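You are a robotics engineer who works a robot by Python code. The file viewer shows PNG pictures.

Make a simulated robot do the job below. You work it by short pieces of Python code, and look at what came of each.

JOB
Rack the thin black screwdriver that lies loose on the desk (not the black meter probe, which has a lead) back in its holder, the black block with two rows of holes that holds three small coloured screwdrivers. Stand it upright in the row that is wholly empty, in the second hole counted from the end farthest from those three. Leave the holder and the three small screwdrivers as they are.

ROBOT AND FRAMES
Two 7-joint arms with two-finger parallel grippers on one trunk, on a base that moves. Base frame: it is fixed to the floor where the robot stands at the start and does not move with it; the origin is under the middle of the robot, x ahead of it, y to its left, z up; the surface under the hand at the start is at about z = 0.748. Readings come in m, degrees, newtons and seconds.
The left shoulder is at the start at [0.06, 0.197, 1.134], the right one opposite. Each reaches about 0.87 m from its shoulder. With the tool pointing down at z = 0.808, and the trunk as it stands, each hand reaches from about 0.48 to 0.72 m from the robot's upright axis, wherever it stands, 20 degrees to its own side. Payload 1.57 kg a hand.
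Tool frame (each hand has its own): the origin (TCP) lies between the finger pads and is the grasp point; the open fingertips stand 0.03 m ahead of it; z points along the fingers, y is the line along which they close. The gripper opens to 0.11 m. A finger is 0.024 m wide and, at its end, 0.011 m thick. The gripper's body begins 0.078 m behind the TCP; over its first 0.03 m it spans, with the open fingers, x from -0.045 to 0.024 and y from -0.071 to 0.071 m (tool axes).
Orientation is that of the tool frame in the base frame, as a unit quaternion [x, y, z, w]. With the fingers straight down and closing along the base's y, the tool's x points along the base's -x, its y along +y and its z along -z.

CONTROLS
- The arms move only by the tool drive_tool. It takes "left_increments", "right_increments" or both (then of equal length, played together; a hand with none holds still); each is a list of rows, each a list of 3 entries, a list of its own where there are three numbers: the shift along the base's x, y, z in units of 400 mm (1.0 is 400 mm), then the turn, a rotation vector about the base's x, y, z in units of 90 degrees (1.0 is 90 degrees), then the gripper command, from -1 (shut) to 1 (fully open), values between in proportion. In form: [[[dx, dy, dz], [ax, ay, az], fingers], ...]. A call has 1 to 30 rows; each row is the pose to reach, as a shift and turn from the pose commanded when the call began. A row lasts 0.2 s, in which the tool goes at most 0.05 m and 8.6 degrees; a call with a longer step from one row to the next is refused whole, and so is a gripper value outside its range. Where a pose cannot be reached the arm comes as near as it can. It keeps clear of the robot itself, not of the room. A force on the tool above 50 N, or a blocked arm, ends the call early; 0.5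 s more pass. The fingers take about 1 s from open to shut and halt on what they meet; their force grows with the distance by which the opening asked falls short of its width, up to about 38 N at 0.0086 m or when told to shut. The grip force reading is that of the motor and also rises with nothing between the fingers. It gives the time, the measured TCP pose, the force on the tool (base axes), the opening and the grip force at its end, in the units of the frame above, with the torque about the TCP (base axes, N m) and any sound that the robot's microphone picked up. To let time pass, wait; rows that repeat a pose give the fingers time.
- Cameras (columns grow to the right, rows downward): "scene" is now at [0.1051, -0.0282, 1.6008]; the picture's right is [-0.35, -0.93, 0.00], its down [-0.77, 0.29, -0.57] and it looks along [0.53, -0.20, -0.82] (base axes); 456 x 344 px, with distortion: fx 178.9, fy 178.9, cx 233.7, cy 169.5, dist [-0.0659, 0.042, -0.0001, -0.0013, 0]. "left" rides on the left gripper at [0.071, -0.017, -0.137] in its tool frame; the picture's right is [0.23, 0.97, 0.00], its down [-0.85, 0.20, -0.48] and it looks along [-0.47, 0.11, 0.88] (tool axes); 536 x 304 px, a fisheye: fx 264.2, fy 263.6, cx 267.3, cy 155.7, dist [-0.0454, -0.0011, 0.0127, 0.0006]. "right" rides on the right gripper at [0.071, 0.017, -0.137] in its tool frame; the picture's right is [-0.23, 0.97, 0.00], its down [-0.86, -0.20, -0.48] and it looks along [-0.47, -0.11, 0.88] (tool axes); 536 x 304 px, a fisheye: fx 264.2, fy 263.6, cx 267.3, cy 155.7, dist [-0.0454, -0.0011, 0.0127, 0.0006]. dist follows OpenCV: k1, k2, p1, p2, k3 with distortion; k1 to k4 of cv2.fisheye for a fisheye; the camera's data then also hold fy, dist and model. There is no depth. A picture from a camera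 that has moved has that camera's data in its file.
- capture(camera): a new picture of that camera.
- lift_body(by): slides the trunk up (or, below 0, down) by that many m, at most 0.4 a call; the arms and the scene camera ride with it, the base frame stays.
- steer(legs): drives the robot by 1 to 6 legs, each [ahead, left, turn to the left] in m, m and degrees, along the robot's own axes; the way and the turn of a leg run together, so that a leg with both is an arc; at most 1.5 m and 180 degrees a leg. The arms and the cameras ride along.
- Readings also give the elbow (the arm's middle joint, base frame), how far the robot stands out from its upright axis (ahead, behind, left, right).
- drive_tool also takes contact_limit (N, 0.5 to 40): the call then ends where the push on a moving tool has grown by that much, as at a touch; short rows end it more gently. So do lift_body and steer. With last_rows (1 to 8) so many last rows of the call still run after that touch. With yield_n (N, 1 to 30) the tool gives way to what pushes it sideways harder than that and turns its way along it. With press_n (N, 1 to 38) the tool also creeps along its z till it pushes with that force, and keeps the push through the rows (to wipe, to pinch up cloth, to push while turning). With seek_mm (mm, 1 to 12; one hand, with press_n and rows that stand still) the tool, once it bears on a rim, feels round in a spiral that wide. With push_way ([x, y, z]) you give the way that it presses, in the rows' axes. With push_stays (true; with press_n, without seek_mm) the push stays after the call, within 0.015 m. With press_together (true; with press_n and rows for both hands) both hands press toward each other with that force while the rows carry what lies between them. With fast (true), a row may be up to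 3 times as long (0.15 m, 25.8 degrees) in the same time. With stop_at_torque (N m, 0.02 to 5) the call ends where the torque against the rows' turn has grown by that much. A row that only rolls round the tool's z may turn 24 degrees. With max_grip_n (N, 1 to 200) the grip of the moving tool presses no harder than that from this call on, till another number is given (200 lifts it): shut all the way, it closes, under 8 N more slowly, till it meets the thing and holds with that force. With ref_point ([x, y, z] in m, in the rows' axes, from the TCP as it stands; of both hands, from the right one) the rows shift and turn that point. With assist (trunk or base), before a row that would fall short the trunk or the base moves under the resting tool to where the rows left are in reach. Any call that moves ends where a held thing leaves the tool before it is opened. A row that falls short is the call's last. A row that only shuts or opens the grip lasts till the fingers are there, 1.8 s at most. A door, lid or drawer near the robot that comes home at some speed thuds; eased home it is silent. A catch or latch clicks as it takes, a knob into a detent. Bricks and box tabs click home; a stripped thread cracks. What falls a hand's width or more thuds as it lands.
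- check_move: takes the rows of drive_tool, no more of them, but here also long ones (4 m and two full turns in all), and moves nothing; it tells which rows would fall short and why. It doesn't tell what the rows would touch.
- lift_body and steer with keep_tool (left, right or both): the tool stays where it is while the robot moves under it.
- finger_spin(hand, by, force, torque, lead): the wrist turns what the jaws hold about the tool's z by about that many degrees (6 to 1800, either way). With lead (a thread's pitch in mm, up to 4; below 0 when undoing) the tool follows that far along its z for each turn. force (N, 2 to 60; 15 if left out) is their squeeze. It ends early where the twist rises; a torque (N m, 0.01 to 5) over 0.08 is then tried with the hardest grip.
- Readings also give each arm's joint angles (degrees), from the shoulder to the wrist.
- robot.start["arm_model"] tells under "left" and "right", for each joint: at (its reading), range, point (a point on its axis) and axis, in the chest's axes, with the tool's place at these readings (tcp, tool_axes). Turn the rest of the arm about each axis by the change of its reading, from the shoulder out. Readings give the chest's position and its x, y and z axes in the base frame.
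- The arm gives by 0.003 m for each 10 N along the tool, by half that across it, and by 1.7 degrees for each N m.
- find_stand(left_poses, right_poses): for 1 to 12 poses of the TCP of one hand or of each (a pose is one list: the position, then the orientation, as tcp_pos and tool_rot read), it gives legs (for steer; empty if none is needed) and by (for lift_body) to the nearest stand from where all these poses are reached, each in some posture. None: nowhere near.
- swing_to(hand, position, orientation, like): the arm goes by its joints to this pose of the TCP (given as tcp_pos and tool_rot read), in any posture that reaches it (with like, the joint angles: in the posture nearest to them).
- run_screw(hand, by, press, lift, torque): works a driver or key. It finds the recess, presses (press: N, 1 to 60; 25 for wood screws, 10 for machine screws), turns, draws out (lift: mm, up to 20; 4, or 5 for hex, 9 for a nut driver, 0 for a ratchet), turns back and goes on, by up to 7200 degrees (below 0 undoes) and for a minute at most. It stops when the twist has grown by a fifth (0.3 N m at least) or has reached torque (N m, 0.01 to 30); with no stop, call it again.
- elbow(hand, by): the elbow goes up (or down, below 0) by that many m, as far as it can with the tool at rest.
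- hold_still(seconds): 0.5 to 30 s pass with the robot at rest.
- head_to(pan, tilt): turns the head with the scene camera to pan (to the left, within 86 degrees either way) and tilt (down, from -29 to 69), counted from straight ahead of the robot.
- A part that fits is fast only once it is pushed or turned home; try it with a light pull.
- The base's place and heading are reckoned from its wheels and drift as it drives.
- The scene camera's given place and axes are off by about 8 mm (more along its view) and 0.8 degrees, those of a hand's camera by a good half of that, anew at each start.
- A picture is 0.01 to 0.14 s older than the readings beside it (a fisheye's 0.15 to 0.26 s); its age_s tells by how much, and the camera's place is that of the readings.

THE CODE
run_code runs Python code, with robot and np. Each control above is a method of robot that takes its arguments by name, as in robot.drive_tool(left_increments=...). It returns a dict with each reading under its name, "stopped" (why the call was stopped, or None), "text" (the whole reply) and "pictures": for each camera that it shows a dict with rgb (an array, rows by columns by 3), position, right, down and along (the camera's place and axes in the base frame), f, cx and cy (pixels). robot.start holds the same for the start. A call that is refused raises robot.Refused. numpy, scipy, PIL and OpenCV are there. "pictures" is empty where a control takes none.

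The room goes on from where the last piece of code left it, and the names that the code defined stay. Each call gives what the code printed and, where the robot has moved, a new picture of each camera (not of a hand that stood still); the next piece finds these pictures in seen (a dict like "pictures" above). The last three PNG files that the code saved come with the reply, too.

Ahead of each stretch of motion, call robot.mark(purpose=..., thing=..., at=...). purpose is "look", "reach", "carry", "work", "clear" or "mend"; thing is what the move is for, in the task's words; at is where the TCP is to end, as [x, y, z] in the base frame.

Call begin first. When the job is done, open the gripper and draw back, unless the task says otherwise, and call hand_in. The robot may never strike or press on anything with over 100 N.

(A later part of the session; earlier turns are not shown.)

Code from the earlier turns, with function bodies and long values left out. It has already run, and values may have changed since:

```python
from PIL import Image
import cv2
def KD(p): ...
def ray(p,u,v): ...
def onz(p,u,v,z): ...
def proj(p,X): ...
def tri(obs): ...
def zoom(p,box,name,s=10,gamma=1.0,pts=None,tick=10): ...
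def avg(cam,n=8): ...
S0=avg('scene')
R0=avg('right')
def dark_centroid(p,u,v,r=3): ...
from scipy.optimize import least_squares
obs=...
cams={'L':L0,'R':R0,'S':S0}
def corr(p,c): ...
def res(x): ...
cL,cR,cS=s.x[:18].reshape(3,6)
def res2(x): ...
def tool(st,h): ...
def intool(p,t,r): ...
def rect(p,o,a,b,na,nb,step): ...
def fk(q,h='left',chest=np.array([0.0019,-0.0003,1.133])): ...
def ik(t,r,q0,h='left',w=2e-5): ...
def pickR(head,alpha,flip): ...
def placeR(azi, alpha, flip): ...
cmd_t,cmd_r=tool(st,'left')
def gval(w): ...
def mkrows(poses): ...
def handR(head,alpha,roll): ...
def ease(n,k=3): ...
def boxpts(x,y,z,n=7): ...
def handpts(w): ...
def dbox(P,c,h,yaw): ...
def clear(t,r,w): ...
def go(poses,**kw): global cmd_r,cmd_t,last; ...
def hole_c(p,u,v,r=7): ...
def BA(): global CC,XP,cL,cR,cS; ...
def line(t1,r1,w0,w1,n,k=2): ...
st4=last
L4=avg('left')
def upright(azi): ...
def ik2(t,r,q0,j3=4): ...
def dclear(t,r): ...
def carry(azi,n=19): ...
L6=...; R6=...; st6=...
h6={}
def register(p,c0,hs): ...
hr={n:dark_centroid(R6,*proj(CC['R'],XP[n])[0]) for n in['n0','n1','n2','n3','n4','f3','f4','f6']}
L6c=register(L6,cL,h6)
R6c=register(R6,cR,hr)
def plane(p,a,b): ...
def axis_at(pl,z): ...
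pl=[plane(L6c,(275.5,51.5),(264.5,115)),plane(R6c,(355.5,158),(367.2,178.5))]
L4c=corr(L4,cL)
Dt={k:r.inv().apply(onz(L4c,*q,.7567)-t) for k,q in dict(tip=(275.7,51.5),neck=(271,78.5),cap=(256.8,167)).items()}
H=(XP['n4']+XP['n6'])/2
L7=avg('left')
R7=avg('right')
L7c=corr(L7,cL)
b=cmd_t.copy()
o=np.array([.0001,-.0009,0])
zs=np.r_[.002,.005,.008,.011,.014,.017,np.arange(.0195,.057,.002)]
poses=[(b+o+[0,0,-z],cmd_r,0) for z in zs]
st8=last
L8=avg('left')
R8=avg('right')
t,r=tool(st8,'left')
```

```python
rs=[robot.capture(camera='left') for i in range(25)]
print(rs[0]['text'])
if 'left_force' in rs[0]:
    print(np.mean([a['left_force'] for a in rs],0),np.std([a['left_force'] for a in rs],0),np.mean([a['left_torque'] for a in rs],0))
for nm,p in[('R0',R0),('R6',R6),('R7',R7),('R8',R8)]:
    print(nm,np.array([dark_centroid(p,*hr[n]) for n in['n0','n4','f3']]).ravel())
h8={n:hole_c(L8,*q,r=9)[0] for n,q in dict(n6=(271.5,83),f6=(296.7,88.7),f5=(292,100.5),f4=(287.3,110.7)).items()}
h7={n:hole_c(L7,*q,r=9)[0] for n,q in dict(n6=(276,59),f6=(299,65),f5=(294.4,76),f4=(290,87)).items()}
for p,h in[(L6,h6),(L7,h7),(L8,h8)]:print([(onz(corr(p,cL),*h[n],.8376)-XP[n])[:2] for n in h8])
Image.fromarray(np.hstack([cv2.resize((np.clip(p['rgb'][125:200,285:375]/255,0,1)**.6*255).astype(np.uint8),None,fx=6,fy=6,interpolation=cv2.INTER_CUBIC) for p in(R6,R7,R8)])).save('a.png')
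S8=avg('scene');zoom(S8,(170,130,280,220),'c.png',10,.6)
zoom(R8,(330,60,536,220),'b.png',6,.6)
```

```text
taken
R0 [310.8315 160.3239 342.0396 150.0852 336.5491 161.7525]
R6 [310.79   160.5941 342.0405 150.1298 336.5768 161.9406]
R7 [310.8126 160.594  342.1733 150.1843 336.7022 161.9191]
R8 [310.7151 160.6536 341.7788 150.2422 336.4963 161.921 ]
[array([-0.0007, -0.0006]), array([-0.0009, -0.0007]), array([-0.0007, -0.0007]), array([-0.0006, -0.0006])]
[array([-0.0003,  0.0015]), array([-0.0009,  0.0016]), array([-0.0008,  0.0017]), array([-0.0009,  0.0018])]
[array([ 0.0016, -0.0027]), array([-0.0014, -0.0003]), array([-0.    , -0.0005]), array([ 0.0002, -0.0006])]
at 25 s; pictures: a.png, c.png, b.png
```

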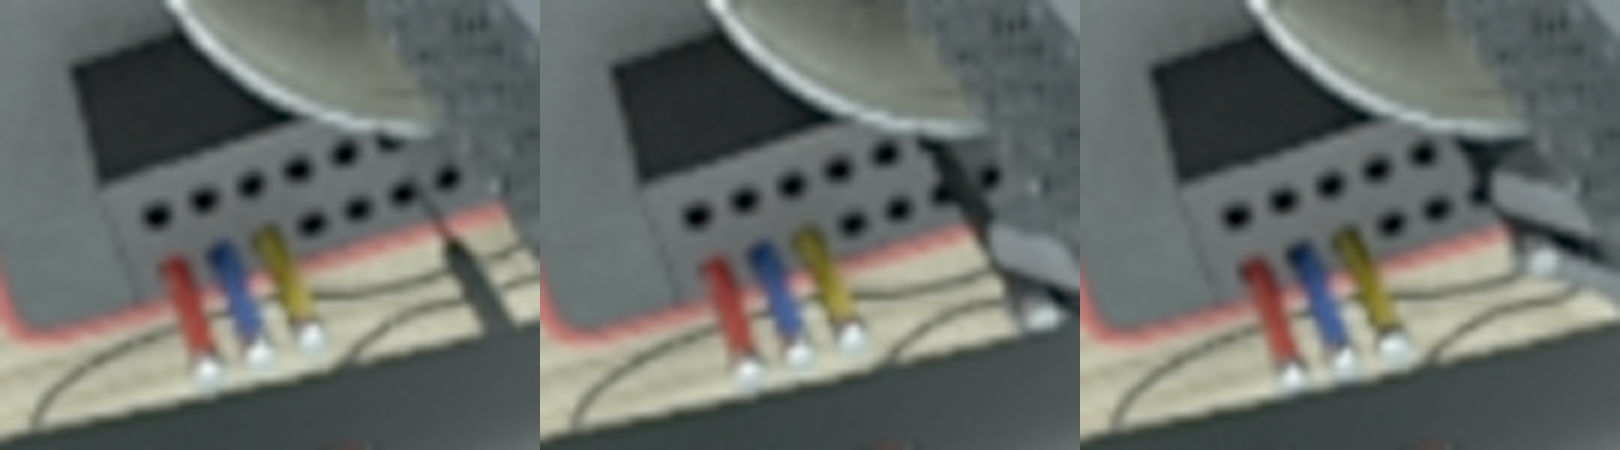

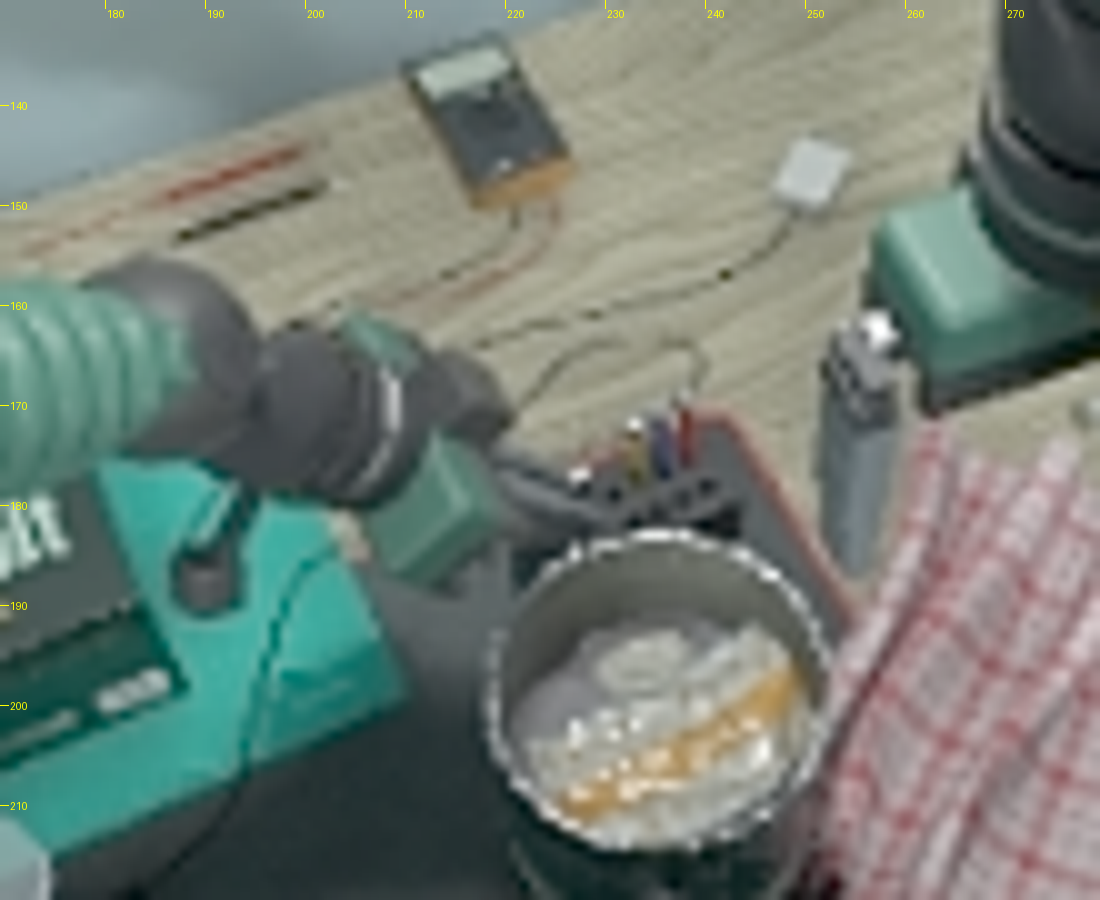

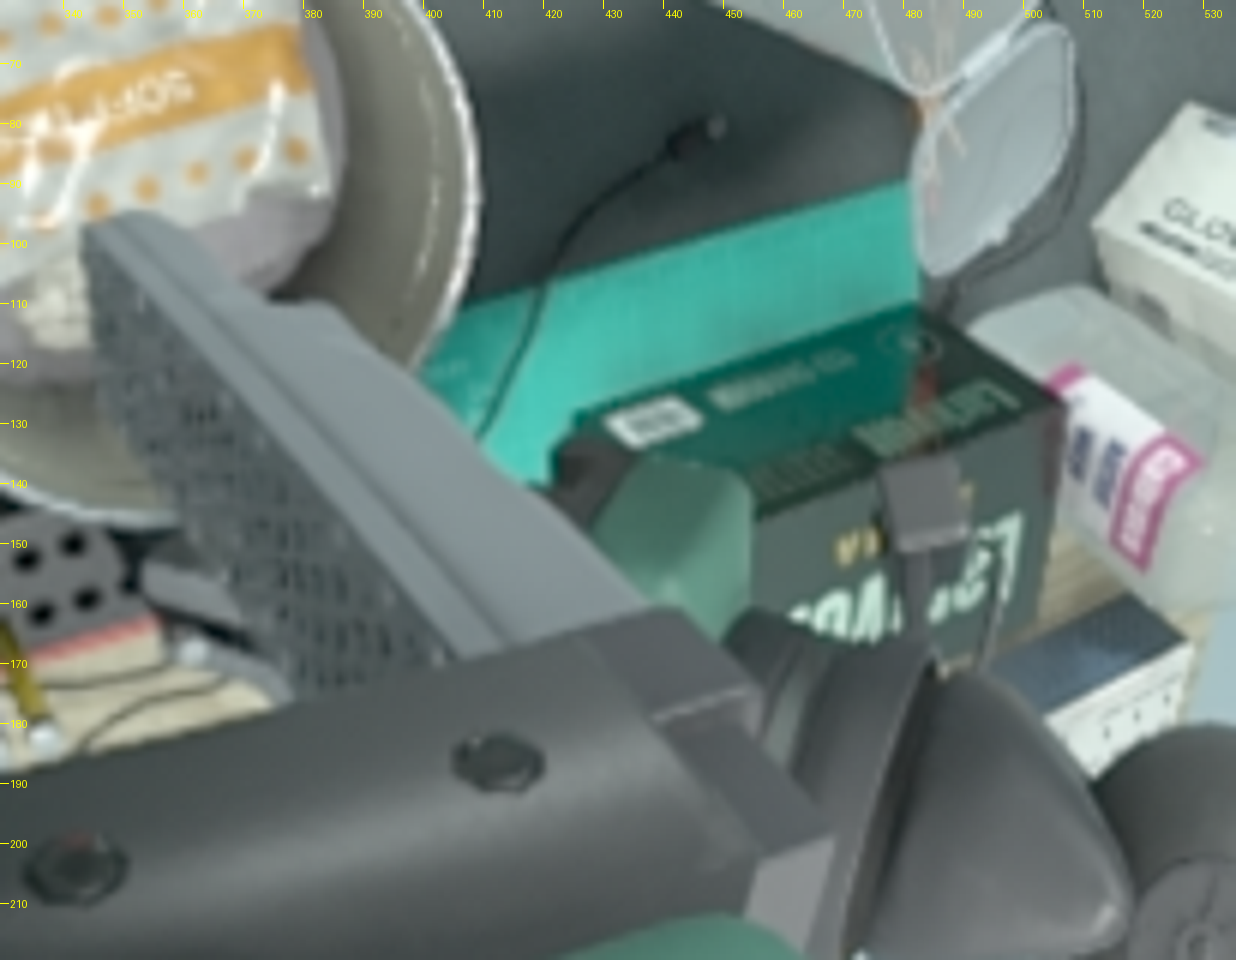

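```python
a=robot.hold_still(seconds=0.8);print(a['text'])
```

```text
time_s: 25.6
left_tcp_pos: [0.5129, -0.1359, 0.8982]
left_tool_rot: [0.635, 0.716, -0.188, 0.222]
left_force: [-0.7, 1.0, 0.5]
left_mean force: [-0.42, 0.64, 0.08]
left_torque: [0.08, 0.01, -0.03]
left_gripper_width: 0.0081
left_grip_force: 29.0
left_joint angles: [5.4, 56.6, 43.4, 93.9, -12.4, 22.3, -55.3]
left_elbow: [0.3332, 0.1983, 1.2826]
right_tcp_pos: [0.363, -0.2666, 1.0803]
right_tool_rot: [0.0, 1.0, 0.001, -0.001]
right_force: [-0.1, -0.2, 0.8]
right_mean force: [0.26, 0.23, -0.13]
right_torque: [-0.01, -0.02, -0.02]
right_gripper_width: 0.1101
right_grip_force: 0.0
right_joint angles: [7.8, -2.5, -4.8, 122.0, -0.2, 60.5, -12.5]
right_elbow: [0.0823, -0.2023, 1.4451]
trunk travel left (down, up): [-0.63, 0.36]
robot x, y, heading: [-0.0008, -0.0001, -0.2]
stands out: [0.564, 0.311, 0.302, 0.337]
chest position: [0.0016, -0.0008, 1.1334]
chest axes: [[1.0, 0.0, -0.0021], [0.0, 1.0, 0.0007], [0.0021, -0.0007, 1.0]]
head pan, tilt: [-20.8, 55.4]
at 26 s; pictures: scene
```

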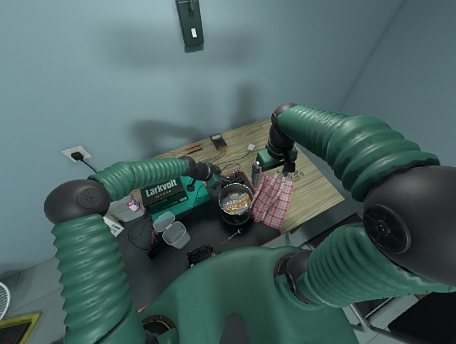

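```python
b=cmd_t.copy();o=np.array([-.0004,.0012,0])
poses=[(b+o+[0,0,-z],cmd_r,0) for z in np.arange(.0005,.0225,.0015)]
go(poses,contact_limit=2.5);st9=last
L9=avg('left');R9=avg('right')
t,r=tool(st9,'left');print({k:t+r.apply(v)-H for k,v in Dt.items()})
zoom(R9,(290,120,400,200),'b.png',10,.6)
zoom(L9,(220,55,340,195),'a.png',8,.5,tick=5)
```

```text
max step 0.0015 0
time_s: 26.7
left_tcp_pos: [0.512, -0.1342, 0.8992]
left_tool_rot: [0.635, 0.716, -0.189, 0.222]
left_force: [0.3, -1.5, -0.4]
left_torque: [-0.02, -0.02, 0.0]
left_gripper_width: 0.0081
left_grip_force: 29.2
left_joint angles: [5.8, 56.6, 43.5, 94.2, -12.4, 22.2, -55.5]
left_elbow: [0.3348, 0.2017, 1.2827]
right_tcp_pos: [0.3631, -0.2668, 1.0802]
right_tool_rot: [0.0, 1.0, 0.001, -0.001]
right_force: [0.8, 0.6, -0.3]
right_torque: [0.0, 0.01, -0.01]
right_gripper_width: 0.1101
right_grip_force: 0.1
right_joint angles: [7.8, -2.5, -4.8, 122.0, -0.2, 60.5, -12.5]
right_elbow: [0.0823, -0.2023, 1.4451]
left joints allow a turn about the tool's z of: [150.0, -250.0]
trunk travel left (down, up): [-0.63, 0.36]
robot x, y, heading: [-0.0008, -0.0001, -0.2]
stands out: [0.564, 0.311, 0.302, 0.337]
chest position: [0.0016, -0.001, 1.1334]
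chest axes: [[1.0, 0.0, -0.0021], [0.0, 1.0, 0.0009], [0.0021, -0.0009, 1.0]]
head pan, tilt: [-20.8, 55.4]
stopped in row 3 (left hand): the force on the tool changed by as much as was asked; the commanded pose now lies on the row's line, as far along as the tool got
err [0. 0. 0.] [0. 0. 0.]
{'tip': array([-0.001 , -0.0007, -0.0558]), 'neck': array([-0.001 , -0.0008, -0.02  ]), 'cap': array([-0.0007, -0.0011,  0.0597])}
at 27 s; pictures: scene, b.png, a.png
```

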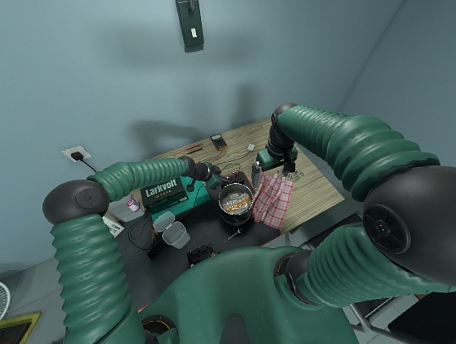

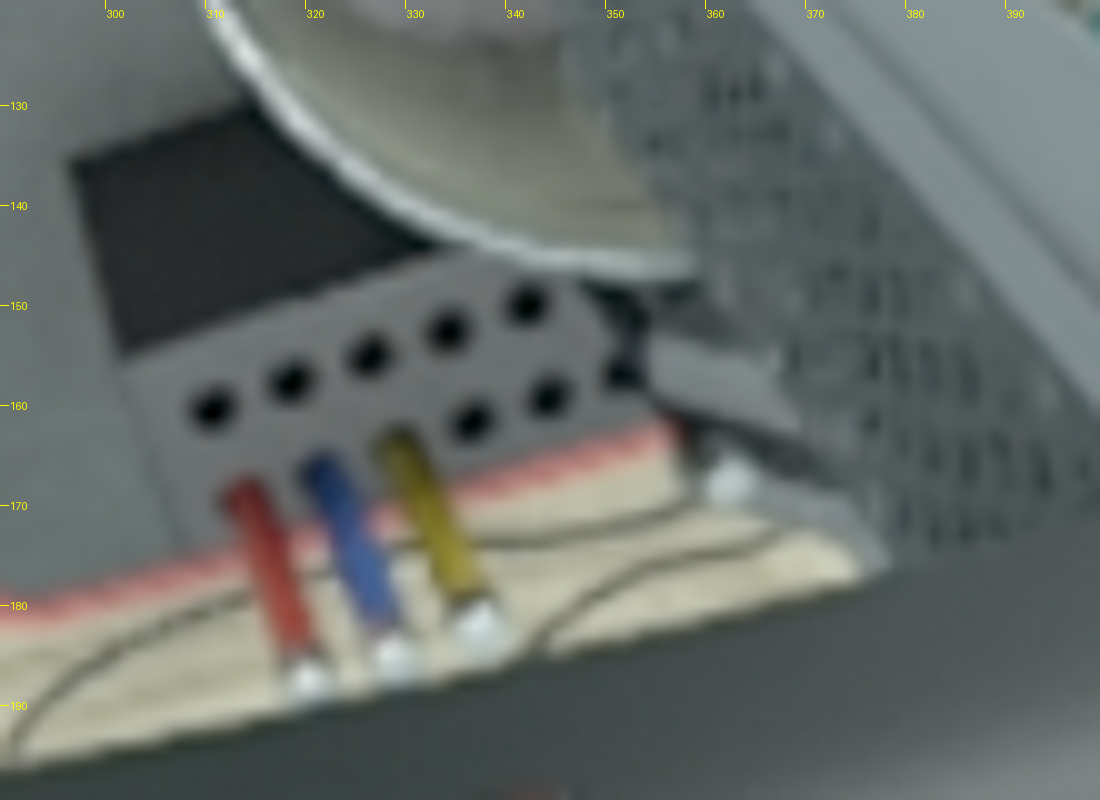

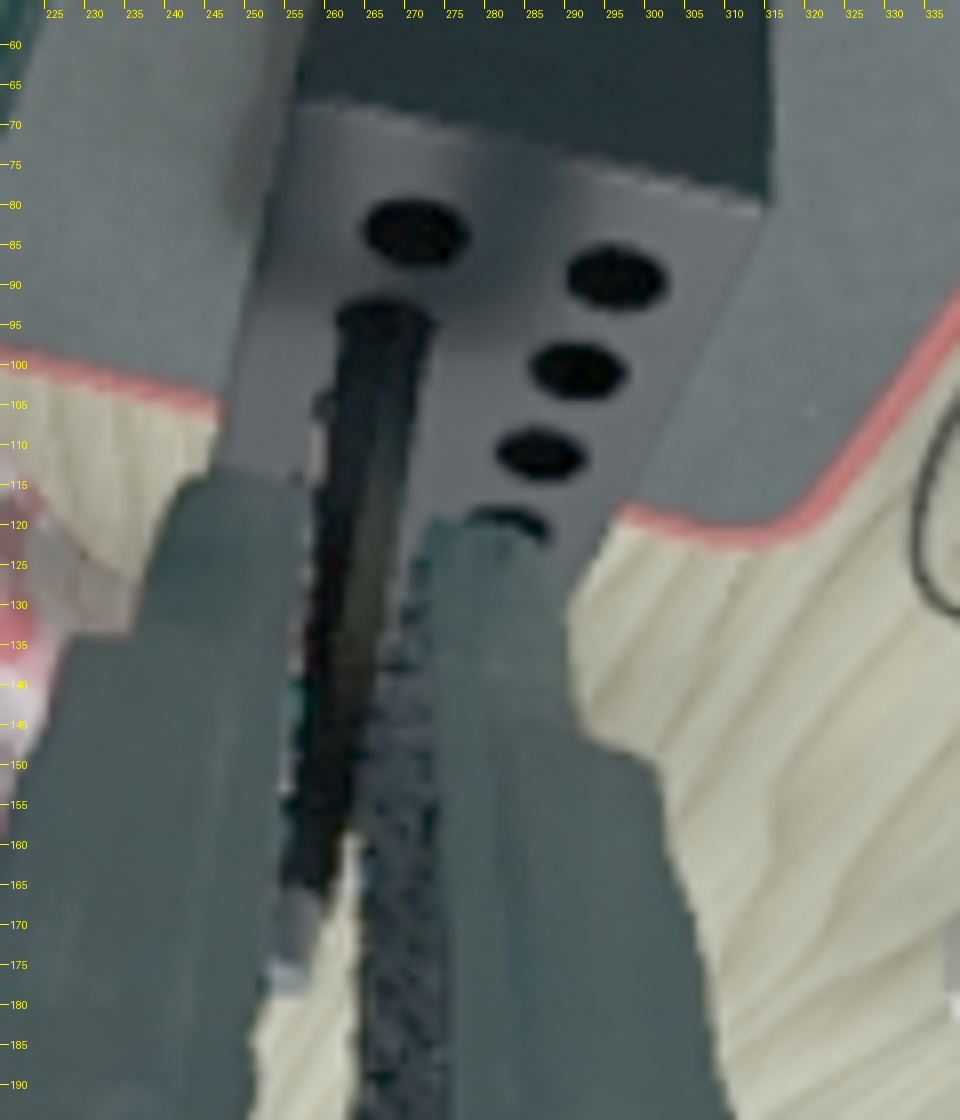

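```python
tE=cmd_t-cmd_r.apply([0,0,.11])+[0,.01,0]
robot.mark(purpose='clear',thing='thin black screwdriver',at=tE.tolist())
go([(cmd_t.copy(),cmd_r,.024)]);st10=last
L10=avg('left');R10=avg('right')
zoom(R10,(290,120,400,200),'b.png',10,.6)
zoom(L10,(220,55,340,195),'a.png',8,.5,tick=5)
```

```text
max step 0 0
time_s: 27.2
left_tcp_pos: [0.5113, -0.1342, 0.8989]
left_tool_rot: [0.634, 0.716, -0.19, 0.222]
left_force: [0.5, 0.4, 1.2]
left_mean force: [-0.06, -0.28, -0.32]
left_torque: [0.02, 0.0, -0.03]
left_gripper_width: 0.024
left_grip_force: 0.1
left_joint angles: [5.8, 56.6, 43.5, 94.4, -12.4, 22.1, -55.5]
left_elbow: [0.3379, 0.2008, 1.2837]
right_tcp_pos: [0.363, -0.2666, 1.0803]
right_tool_rot: [0.0, 1.0, 0.001, -0.001]
right_force: [0.6, 0.3, -0.7]
right_mean force: [0.13, -0.1, -0.05]
right_torque: [0.02, -0.05, 0.01]
right_gripper_width: 0.1101
right_grip_force: 0.2
right_joint angles: [7.8, -2.5, -4.8, 122.0, -0.2, 60.5, -12.5]
right_elbow: [0.0823, -0.2023, 1.4451]
left joints allow a turn about the tool's z of: [150.0, -250.0]
trunk travel left (down, up): [-0.63, 0.36]
robot x, y, heading: [-0.0008, -0.0001, -0.2]
stands out: [0.563, 0.311, 0.302, 0.337]
chest position: [0.0015, -0.0009, 1.1334]
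chest axes: [[1.0, 0.0, -0.002], [0.0, 1.0, 0.0008], [0.002, -0.0008, 1.0]]
head pan, tilt: [-20.8, 55.4]
err [-0.0007  0.     -0.0003] [-0.1074  0.0944  0.0566]
at 27 s; pictures: scene, left, b.png, a.png
```

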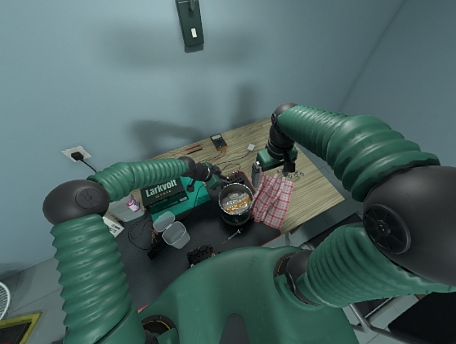

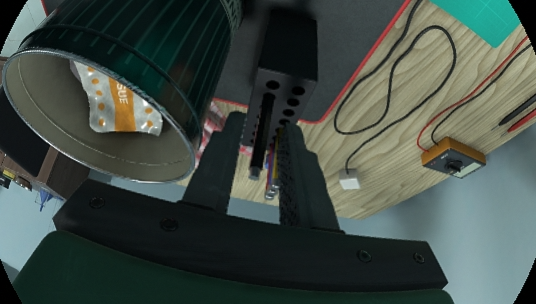

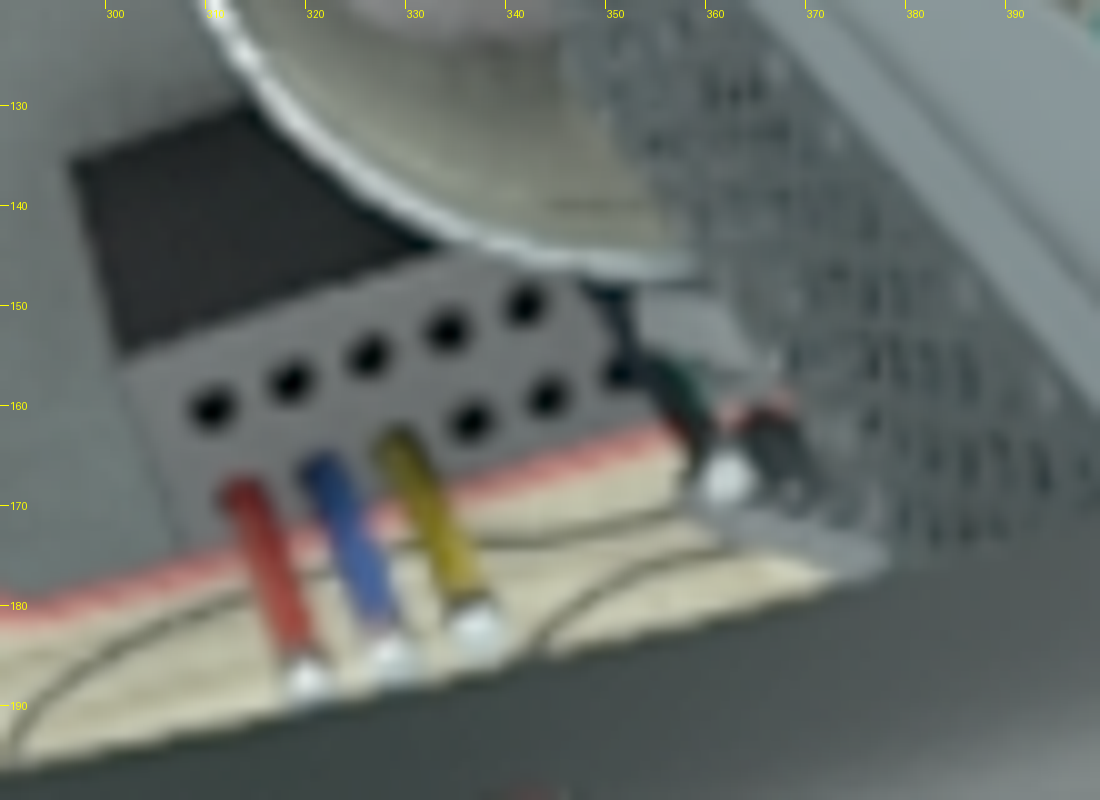

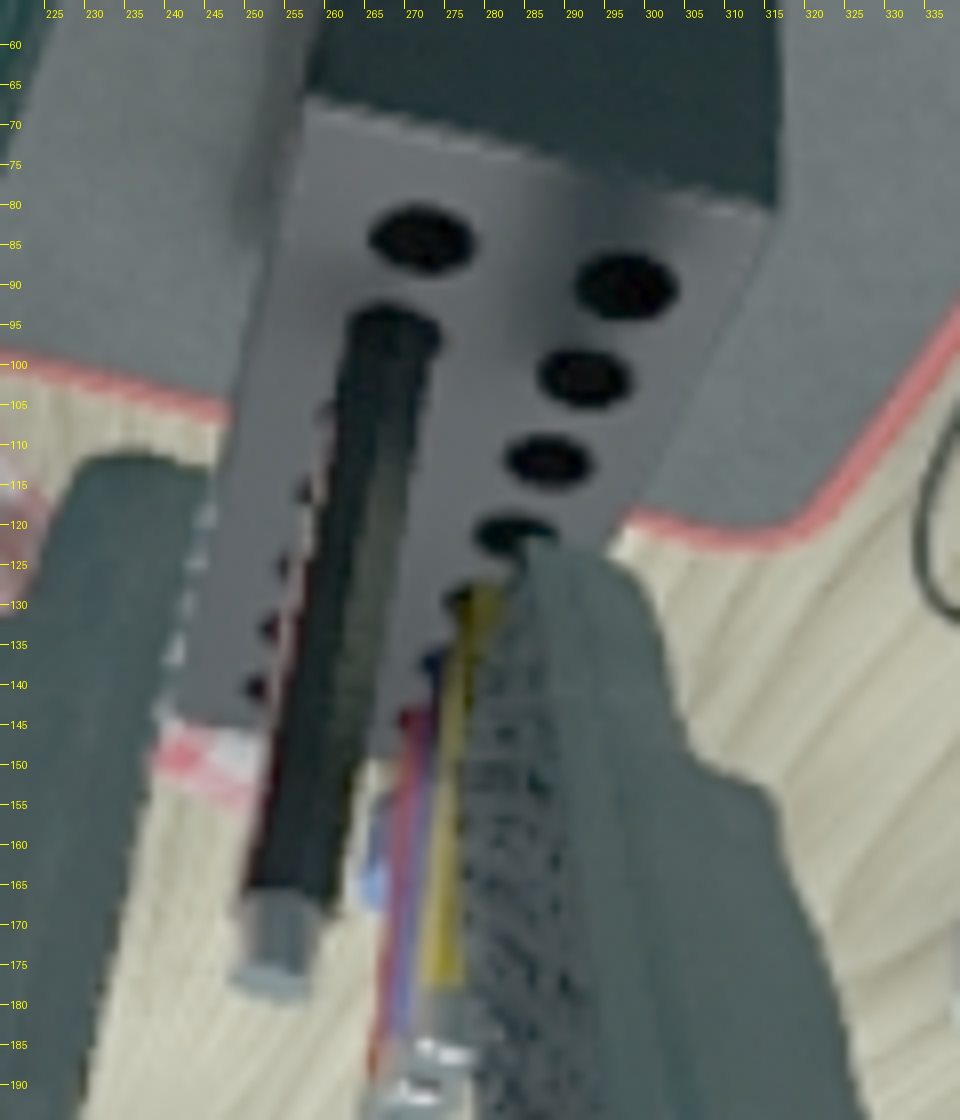

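```python
poses=[(cmd_t+(tE-cmd_t)*s,cmd_r,.024+(.11-.024)*np.clip((s-.3)/.65,0,1)) for s in ease(7,3)]
print([min(clear(*p).values()) for p in poses]);print(robot.check_move(left_increments=mkrows(poses))['text'])
go(poses)
L11=avg('left');R11=avg('right');S11=avg('scene')
zoom(R11,(290,120,400,200),'b.png',10,.6,pts=proj(R6c,[H+[0,0,z] for z in(0,.03,.065)]))
zoom(L11,(210,20,340,160),'a.png',8,.5)
Image.fromarray(np.hstack([cv2.resize(p['rgb'][110:300,60:350].astype(np.uint8),None,fx=3,fy=3,interpolation=cv2.INTER_CUBIC) for p in(S0,S11)])).save('c.png')
```

```text
[0.013, 0.013, 0.007, 0.012, 0.03, 0.042, 0.049]
max step 0.0232 0
every row is in reach
max step 0.0232 0
time_s: 29.2
left_tcp_pos: [0.5029, -0.0609, 0.9909]
left_tool_rot: [0.634, 0.716, -0.189, 0.224]
left_force: [-0.2, -0.1, 0.0]
left_torque: [-0.01, 0.03, 0.0]
left_gripper_width: 0.1098
left_grip_force: 0.1
left_joint angles: [23.6, 44.4, 54.6, 102.7, -7.9, 31.5, -60.4]
left_elbow: [0.2868, 0.2646, 1.3408]
right_tcp_pos: [0.363, -0.2663, 1.0804]
right_tool_rot: [0.0, 1.0, 0.001, -0.001]
right_force: [-1.0, -0.8, 0.7]
right_torque: [0.01, -0.02, -0.02]
right_gripper_width: 0.1101
right_grip_force: 0.0
right_joint angles: [7.8, -2.4, -4.8, 122.0, -0.2, 60.5, -12.5]
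right_elbow: [0.083, -0.2025, 1.4483]
left joints allow a turn about the tool's z of: [150.0, -280.0]
trunk travel left (down, up): [-0.63, 0.36]
robot x, y, heading: [-0.0008, -0.0001, -0.2]
stands out: [0.575, 0.311, 0.333, 0.337]
chest position: [0.003, -0.0008, 1.133]
chest axes: [[1.0, 0.0, -0.0019], [0.0, 1.0, 0.0004], [0.0019, -0.0004, 1.0]]
head pan, tilt: [-20.8, 55.4]
err [-0.0005  0.0026  0.0004] [-0.1709 -0.1423  0.1253]
at 29 s; pictures: scene, left, b.png, a.png, c.png
```

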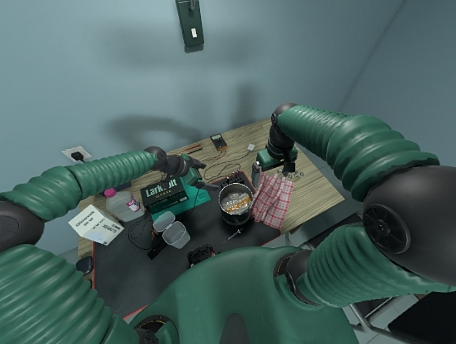

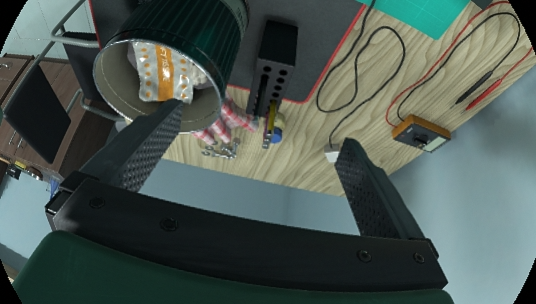

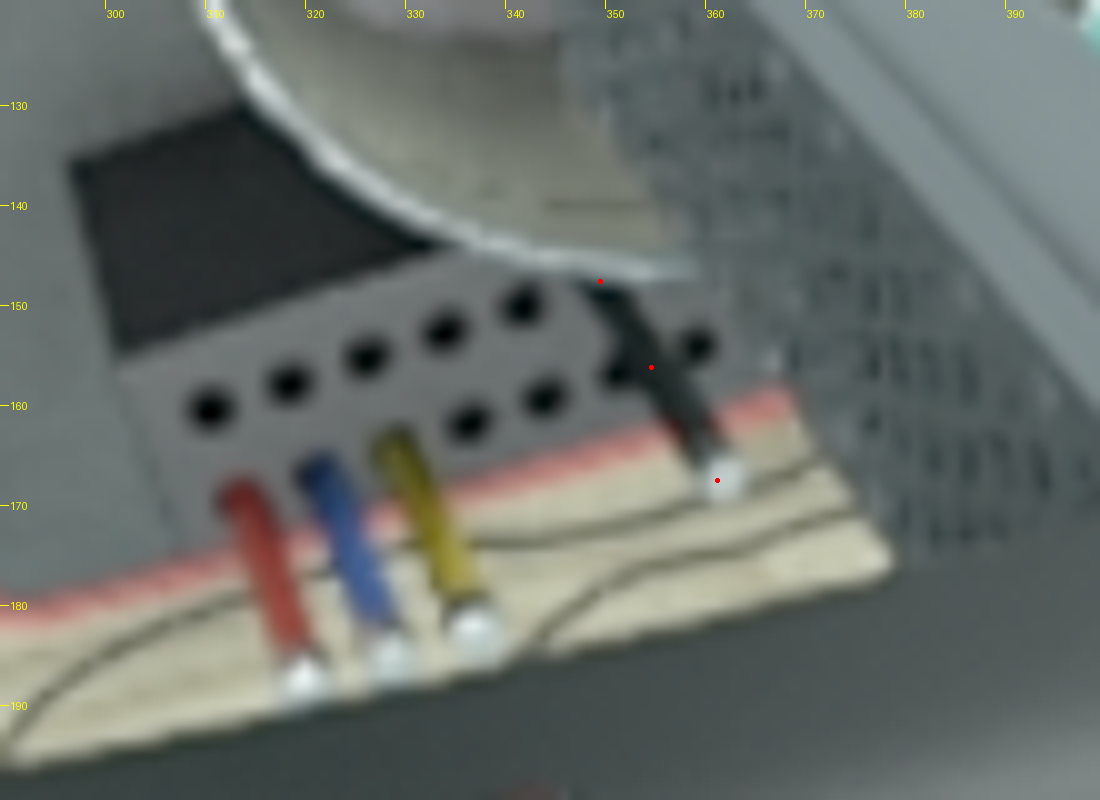

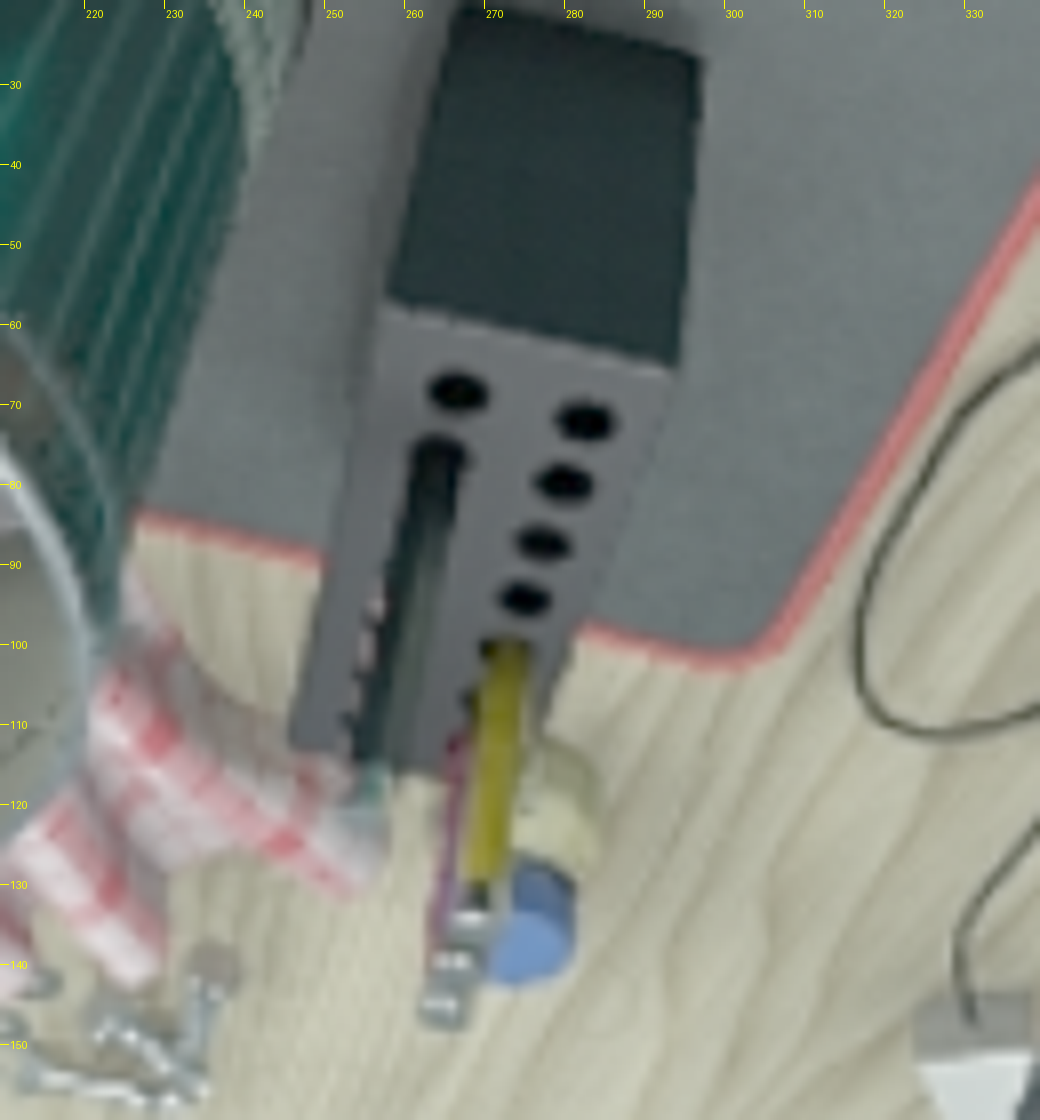

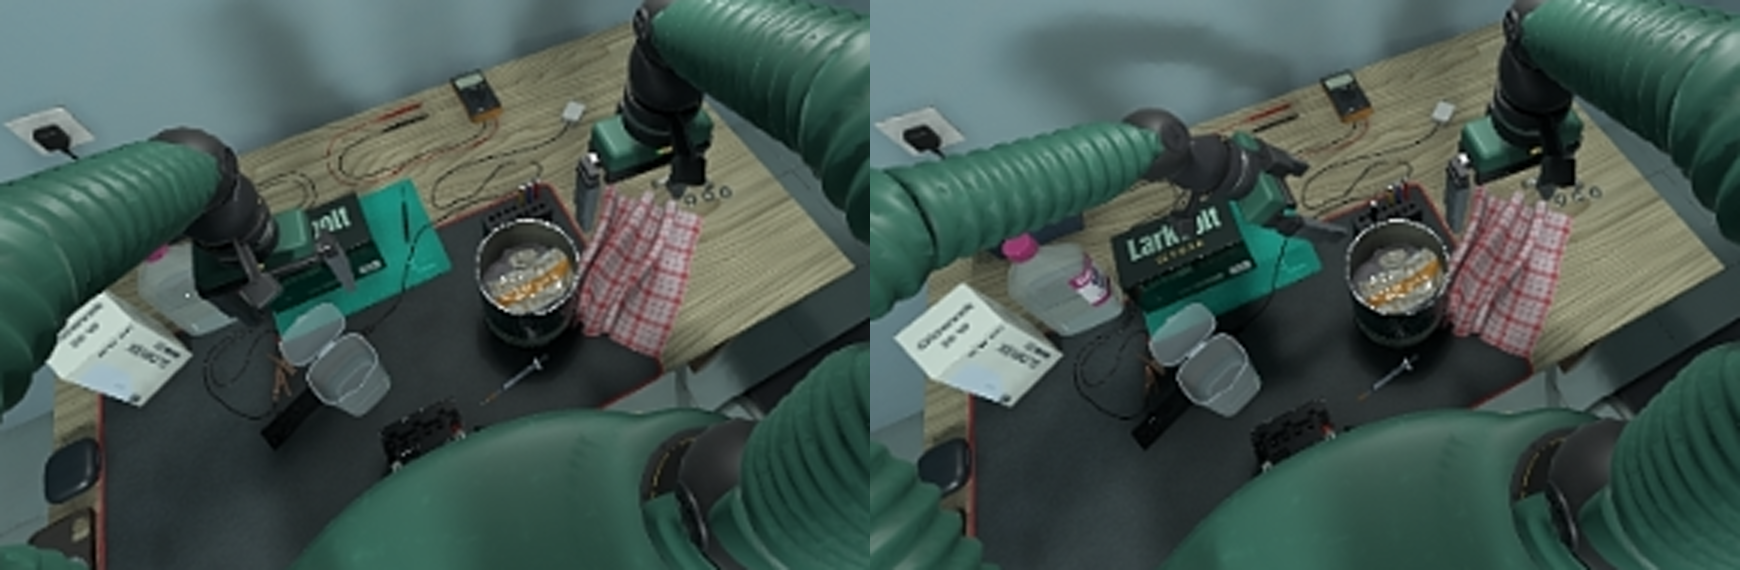

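Request:
hand_in()

```text
Handed in.
```

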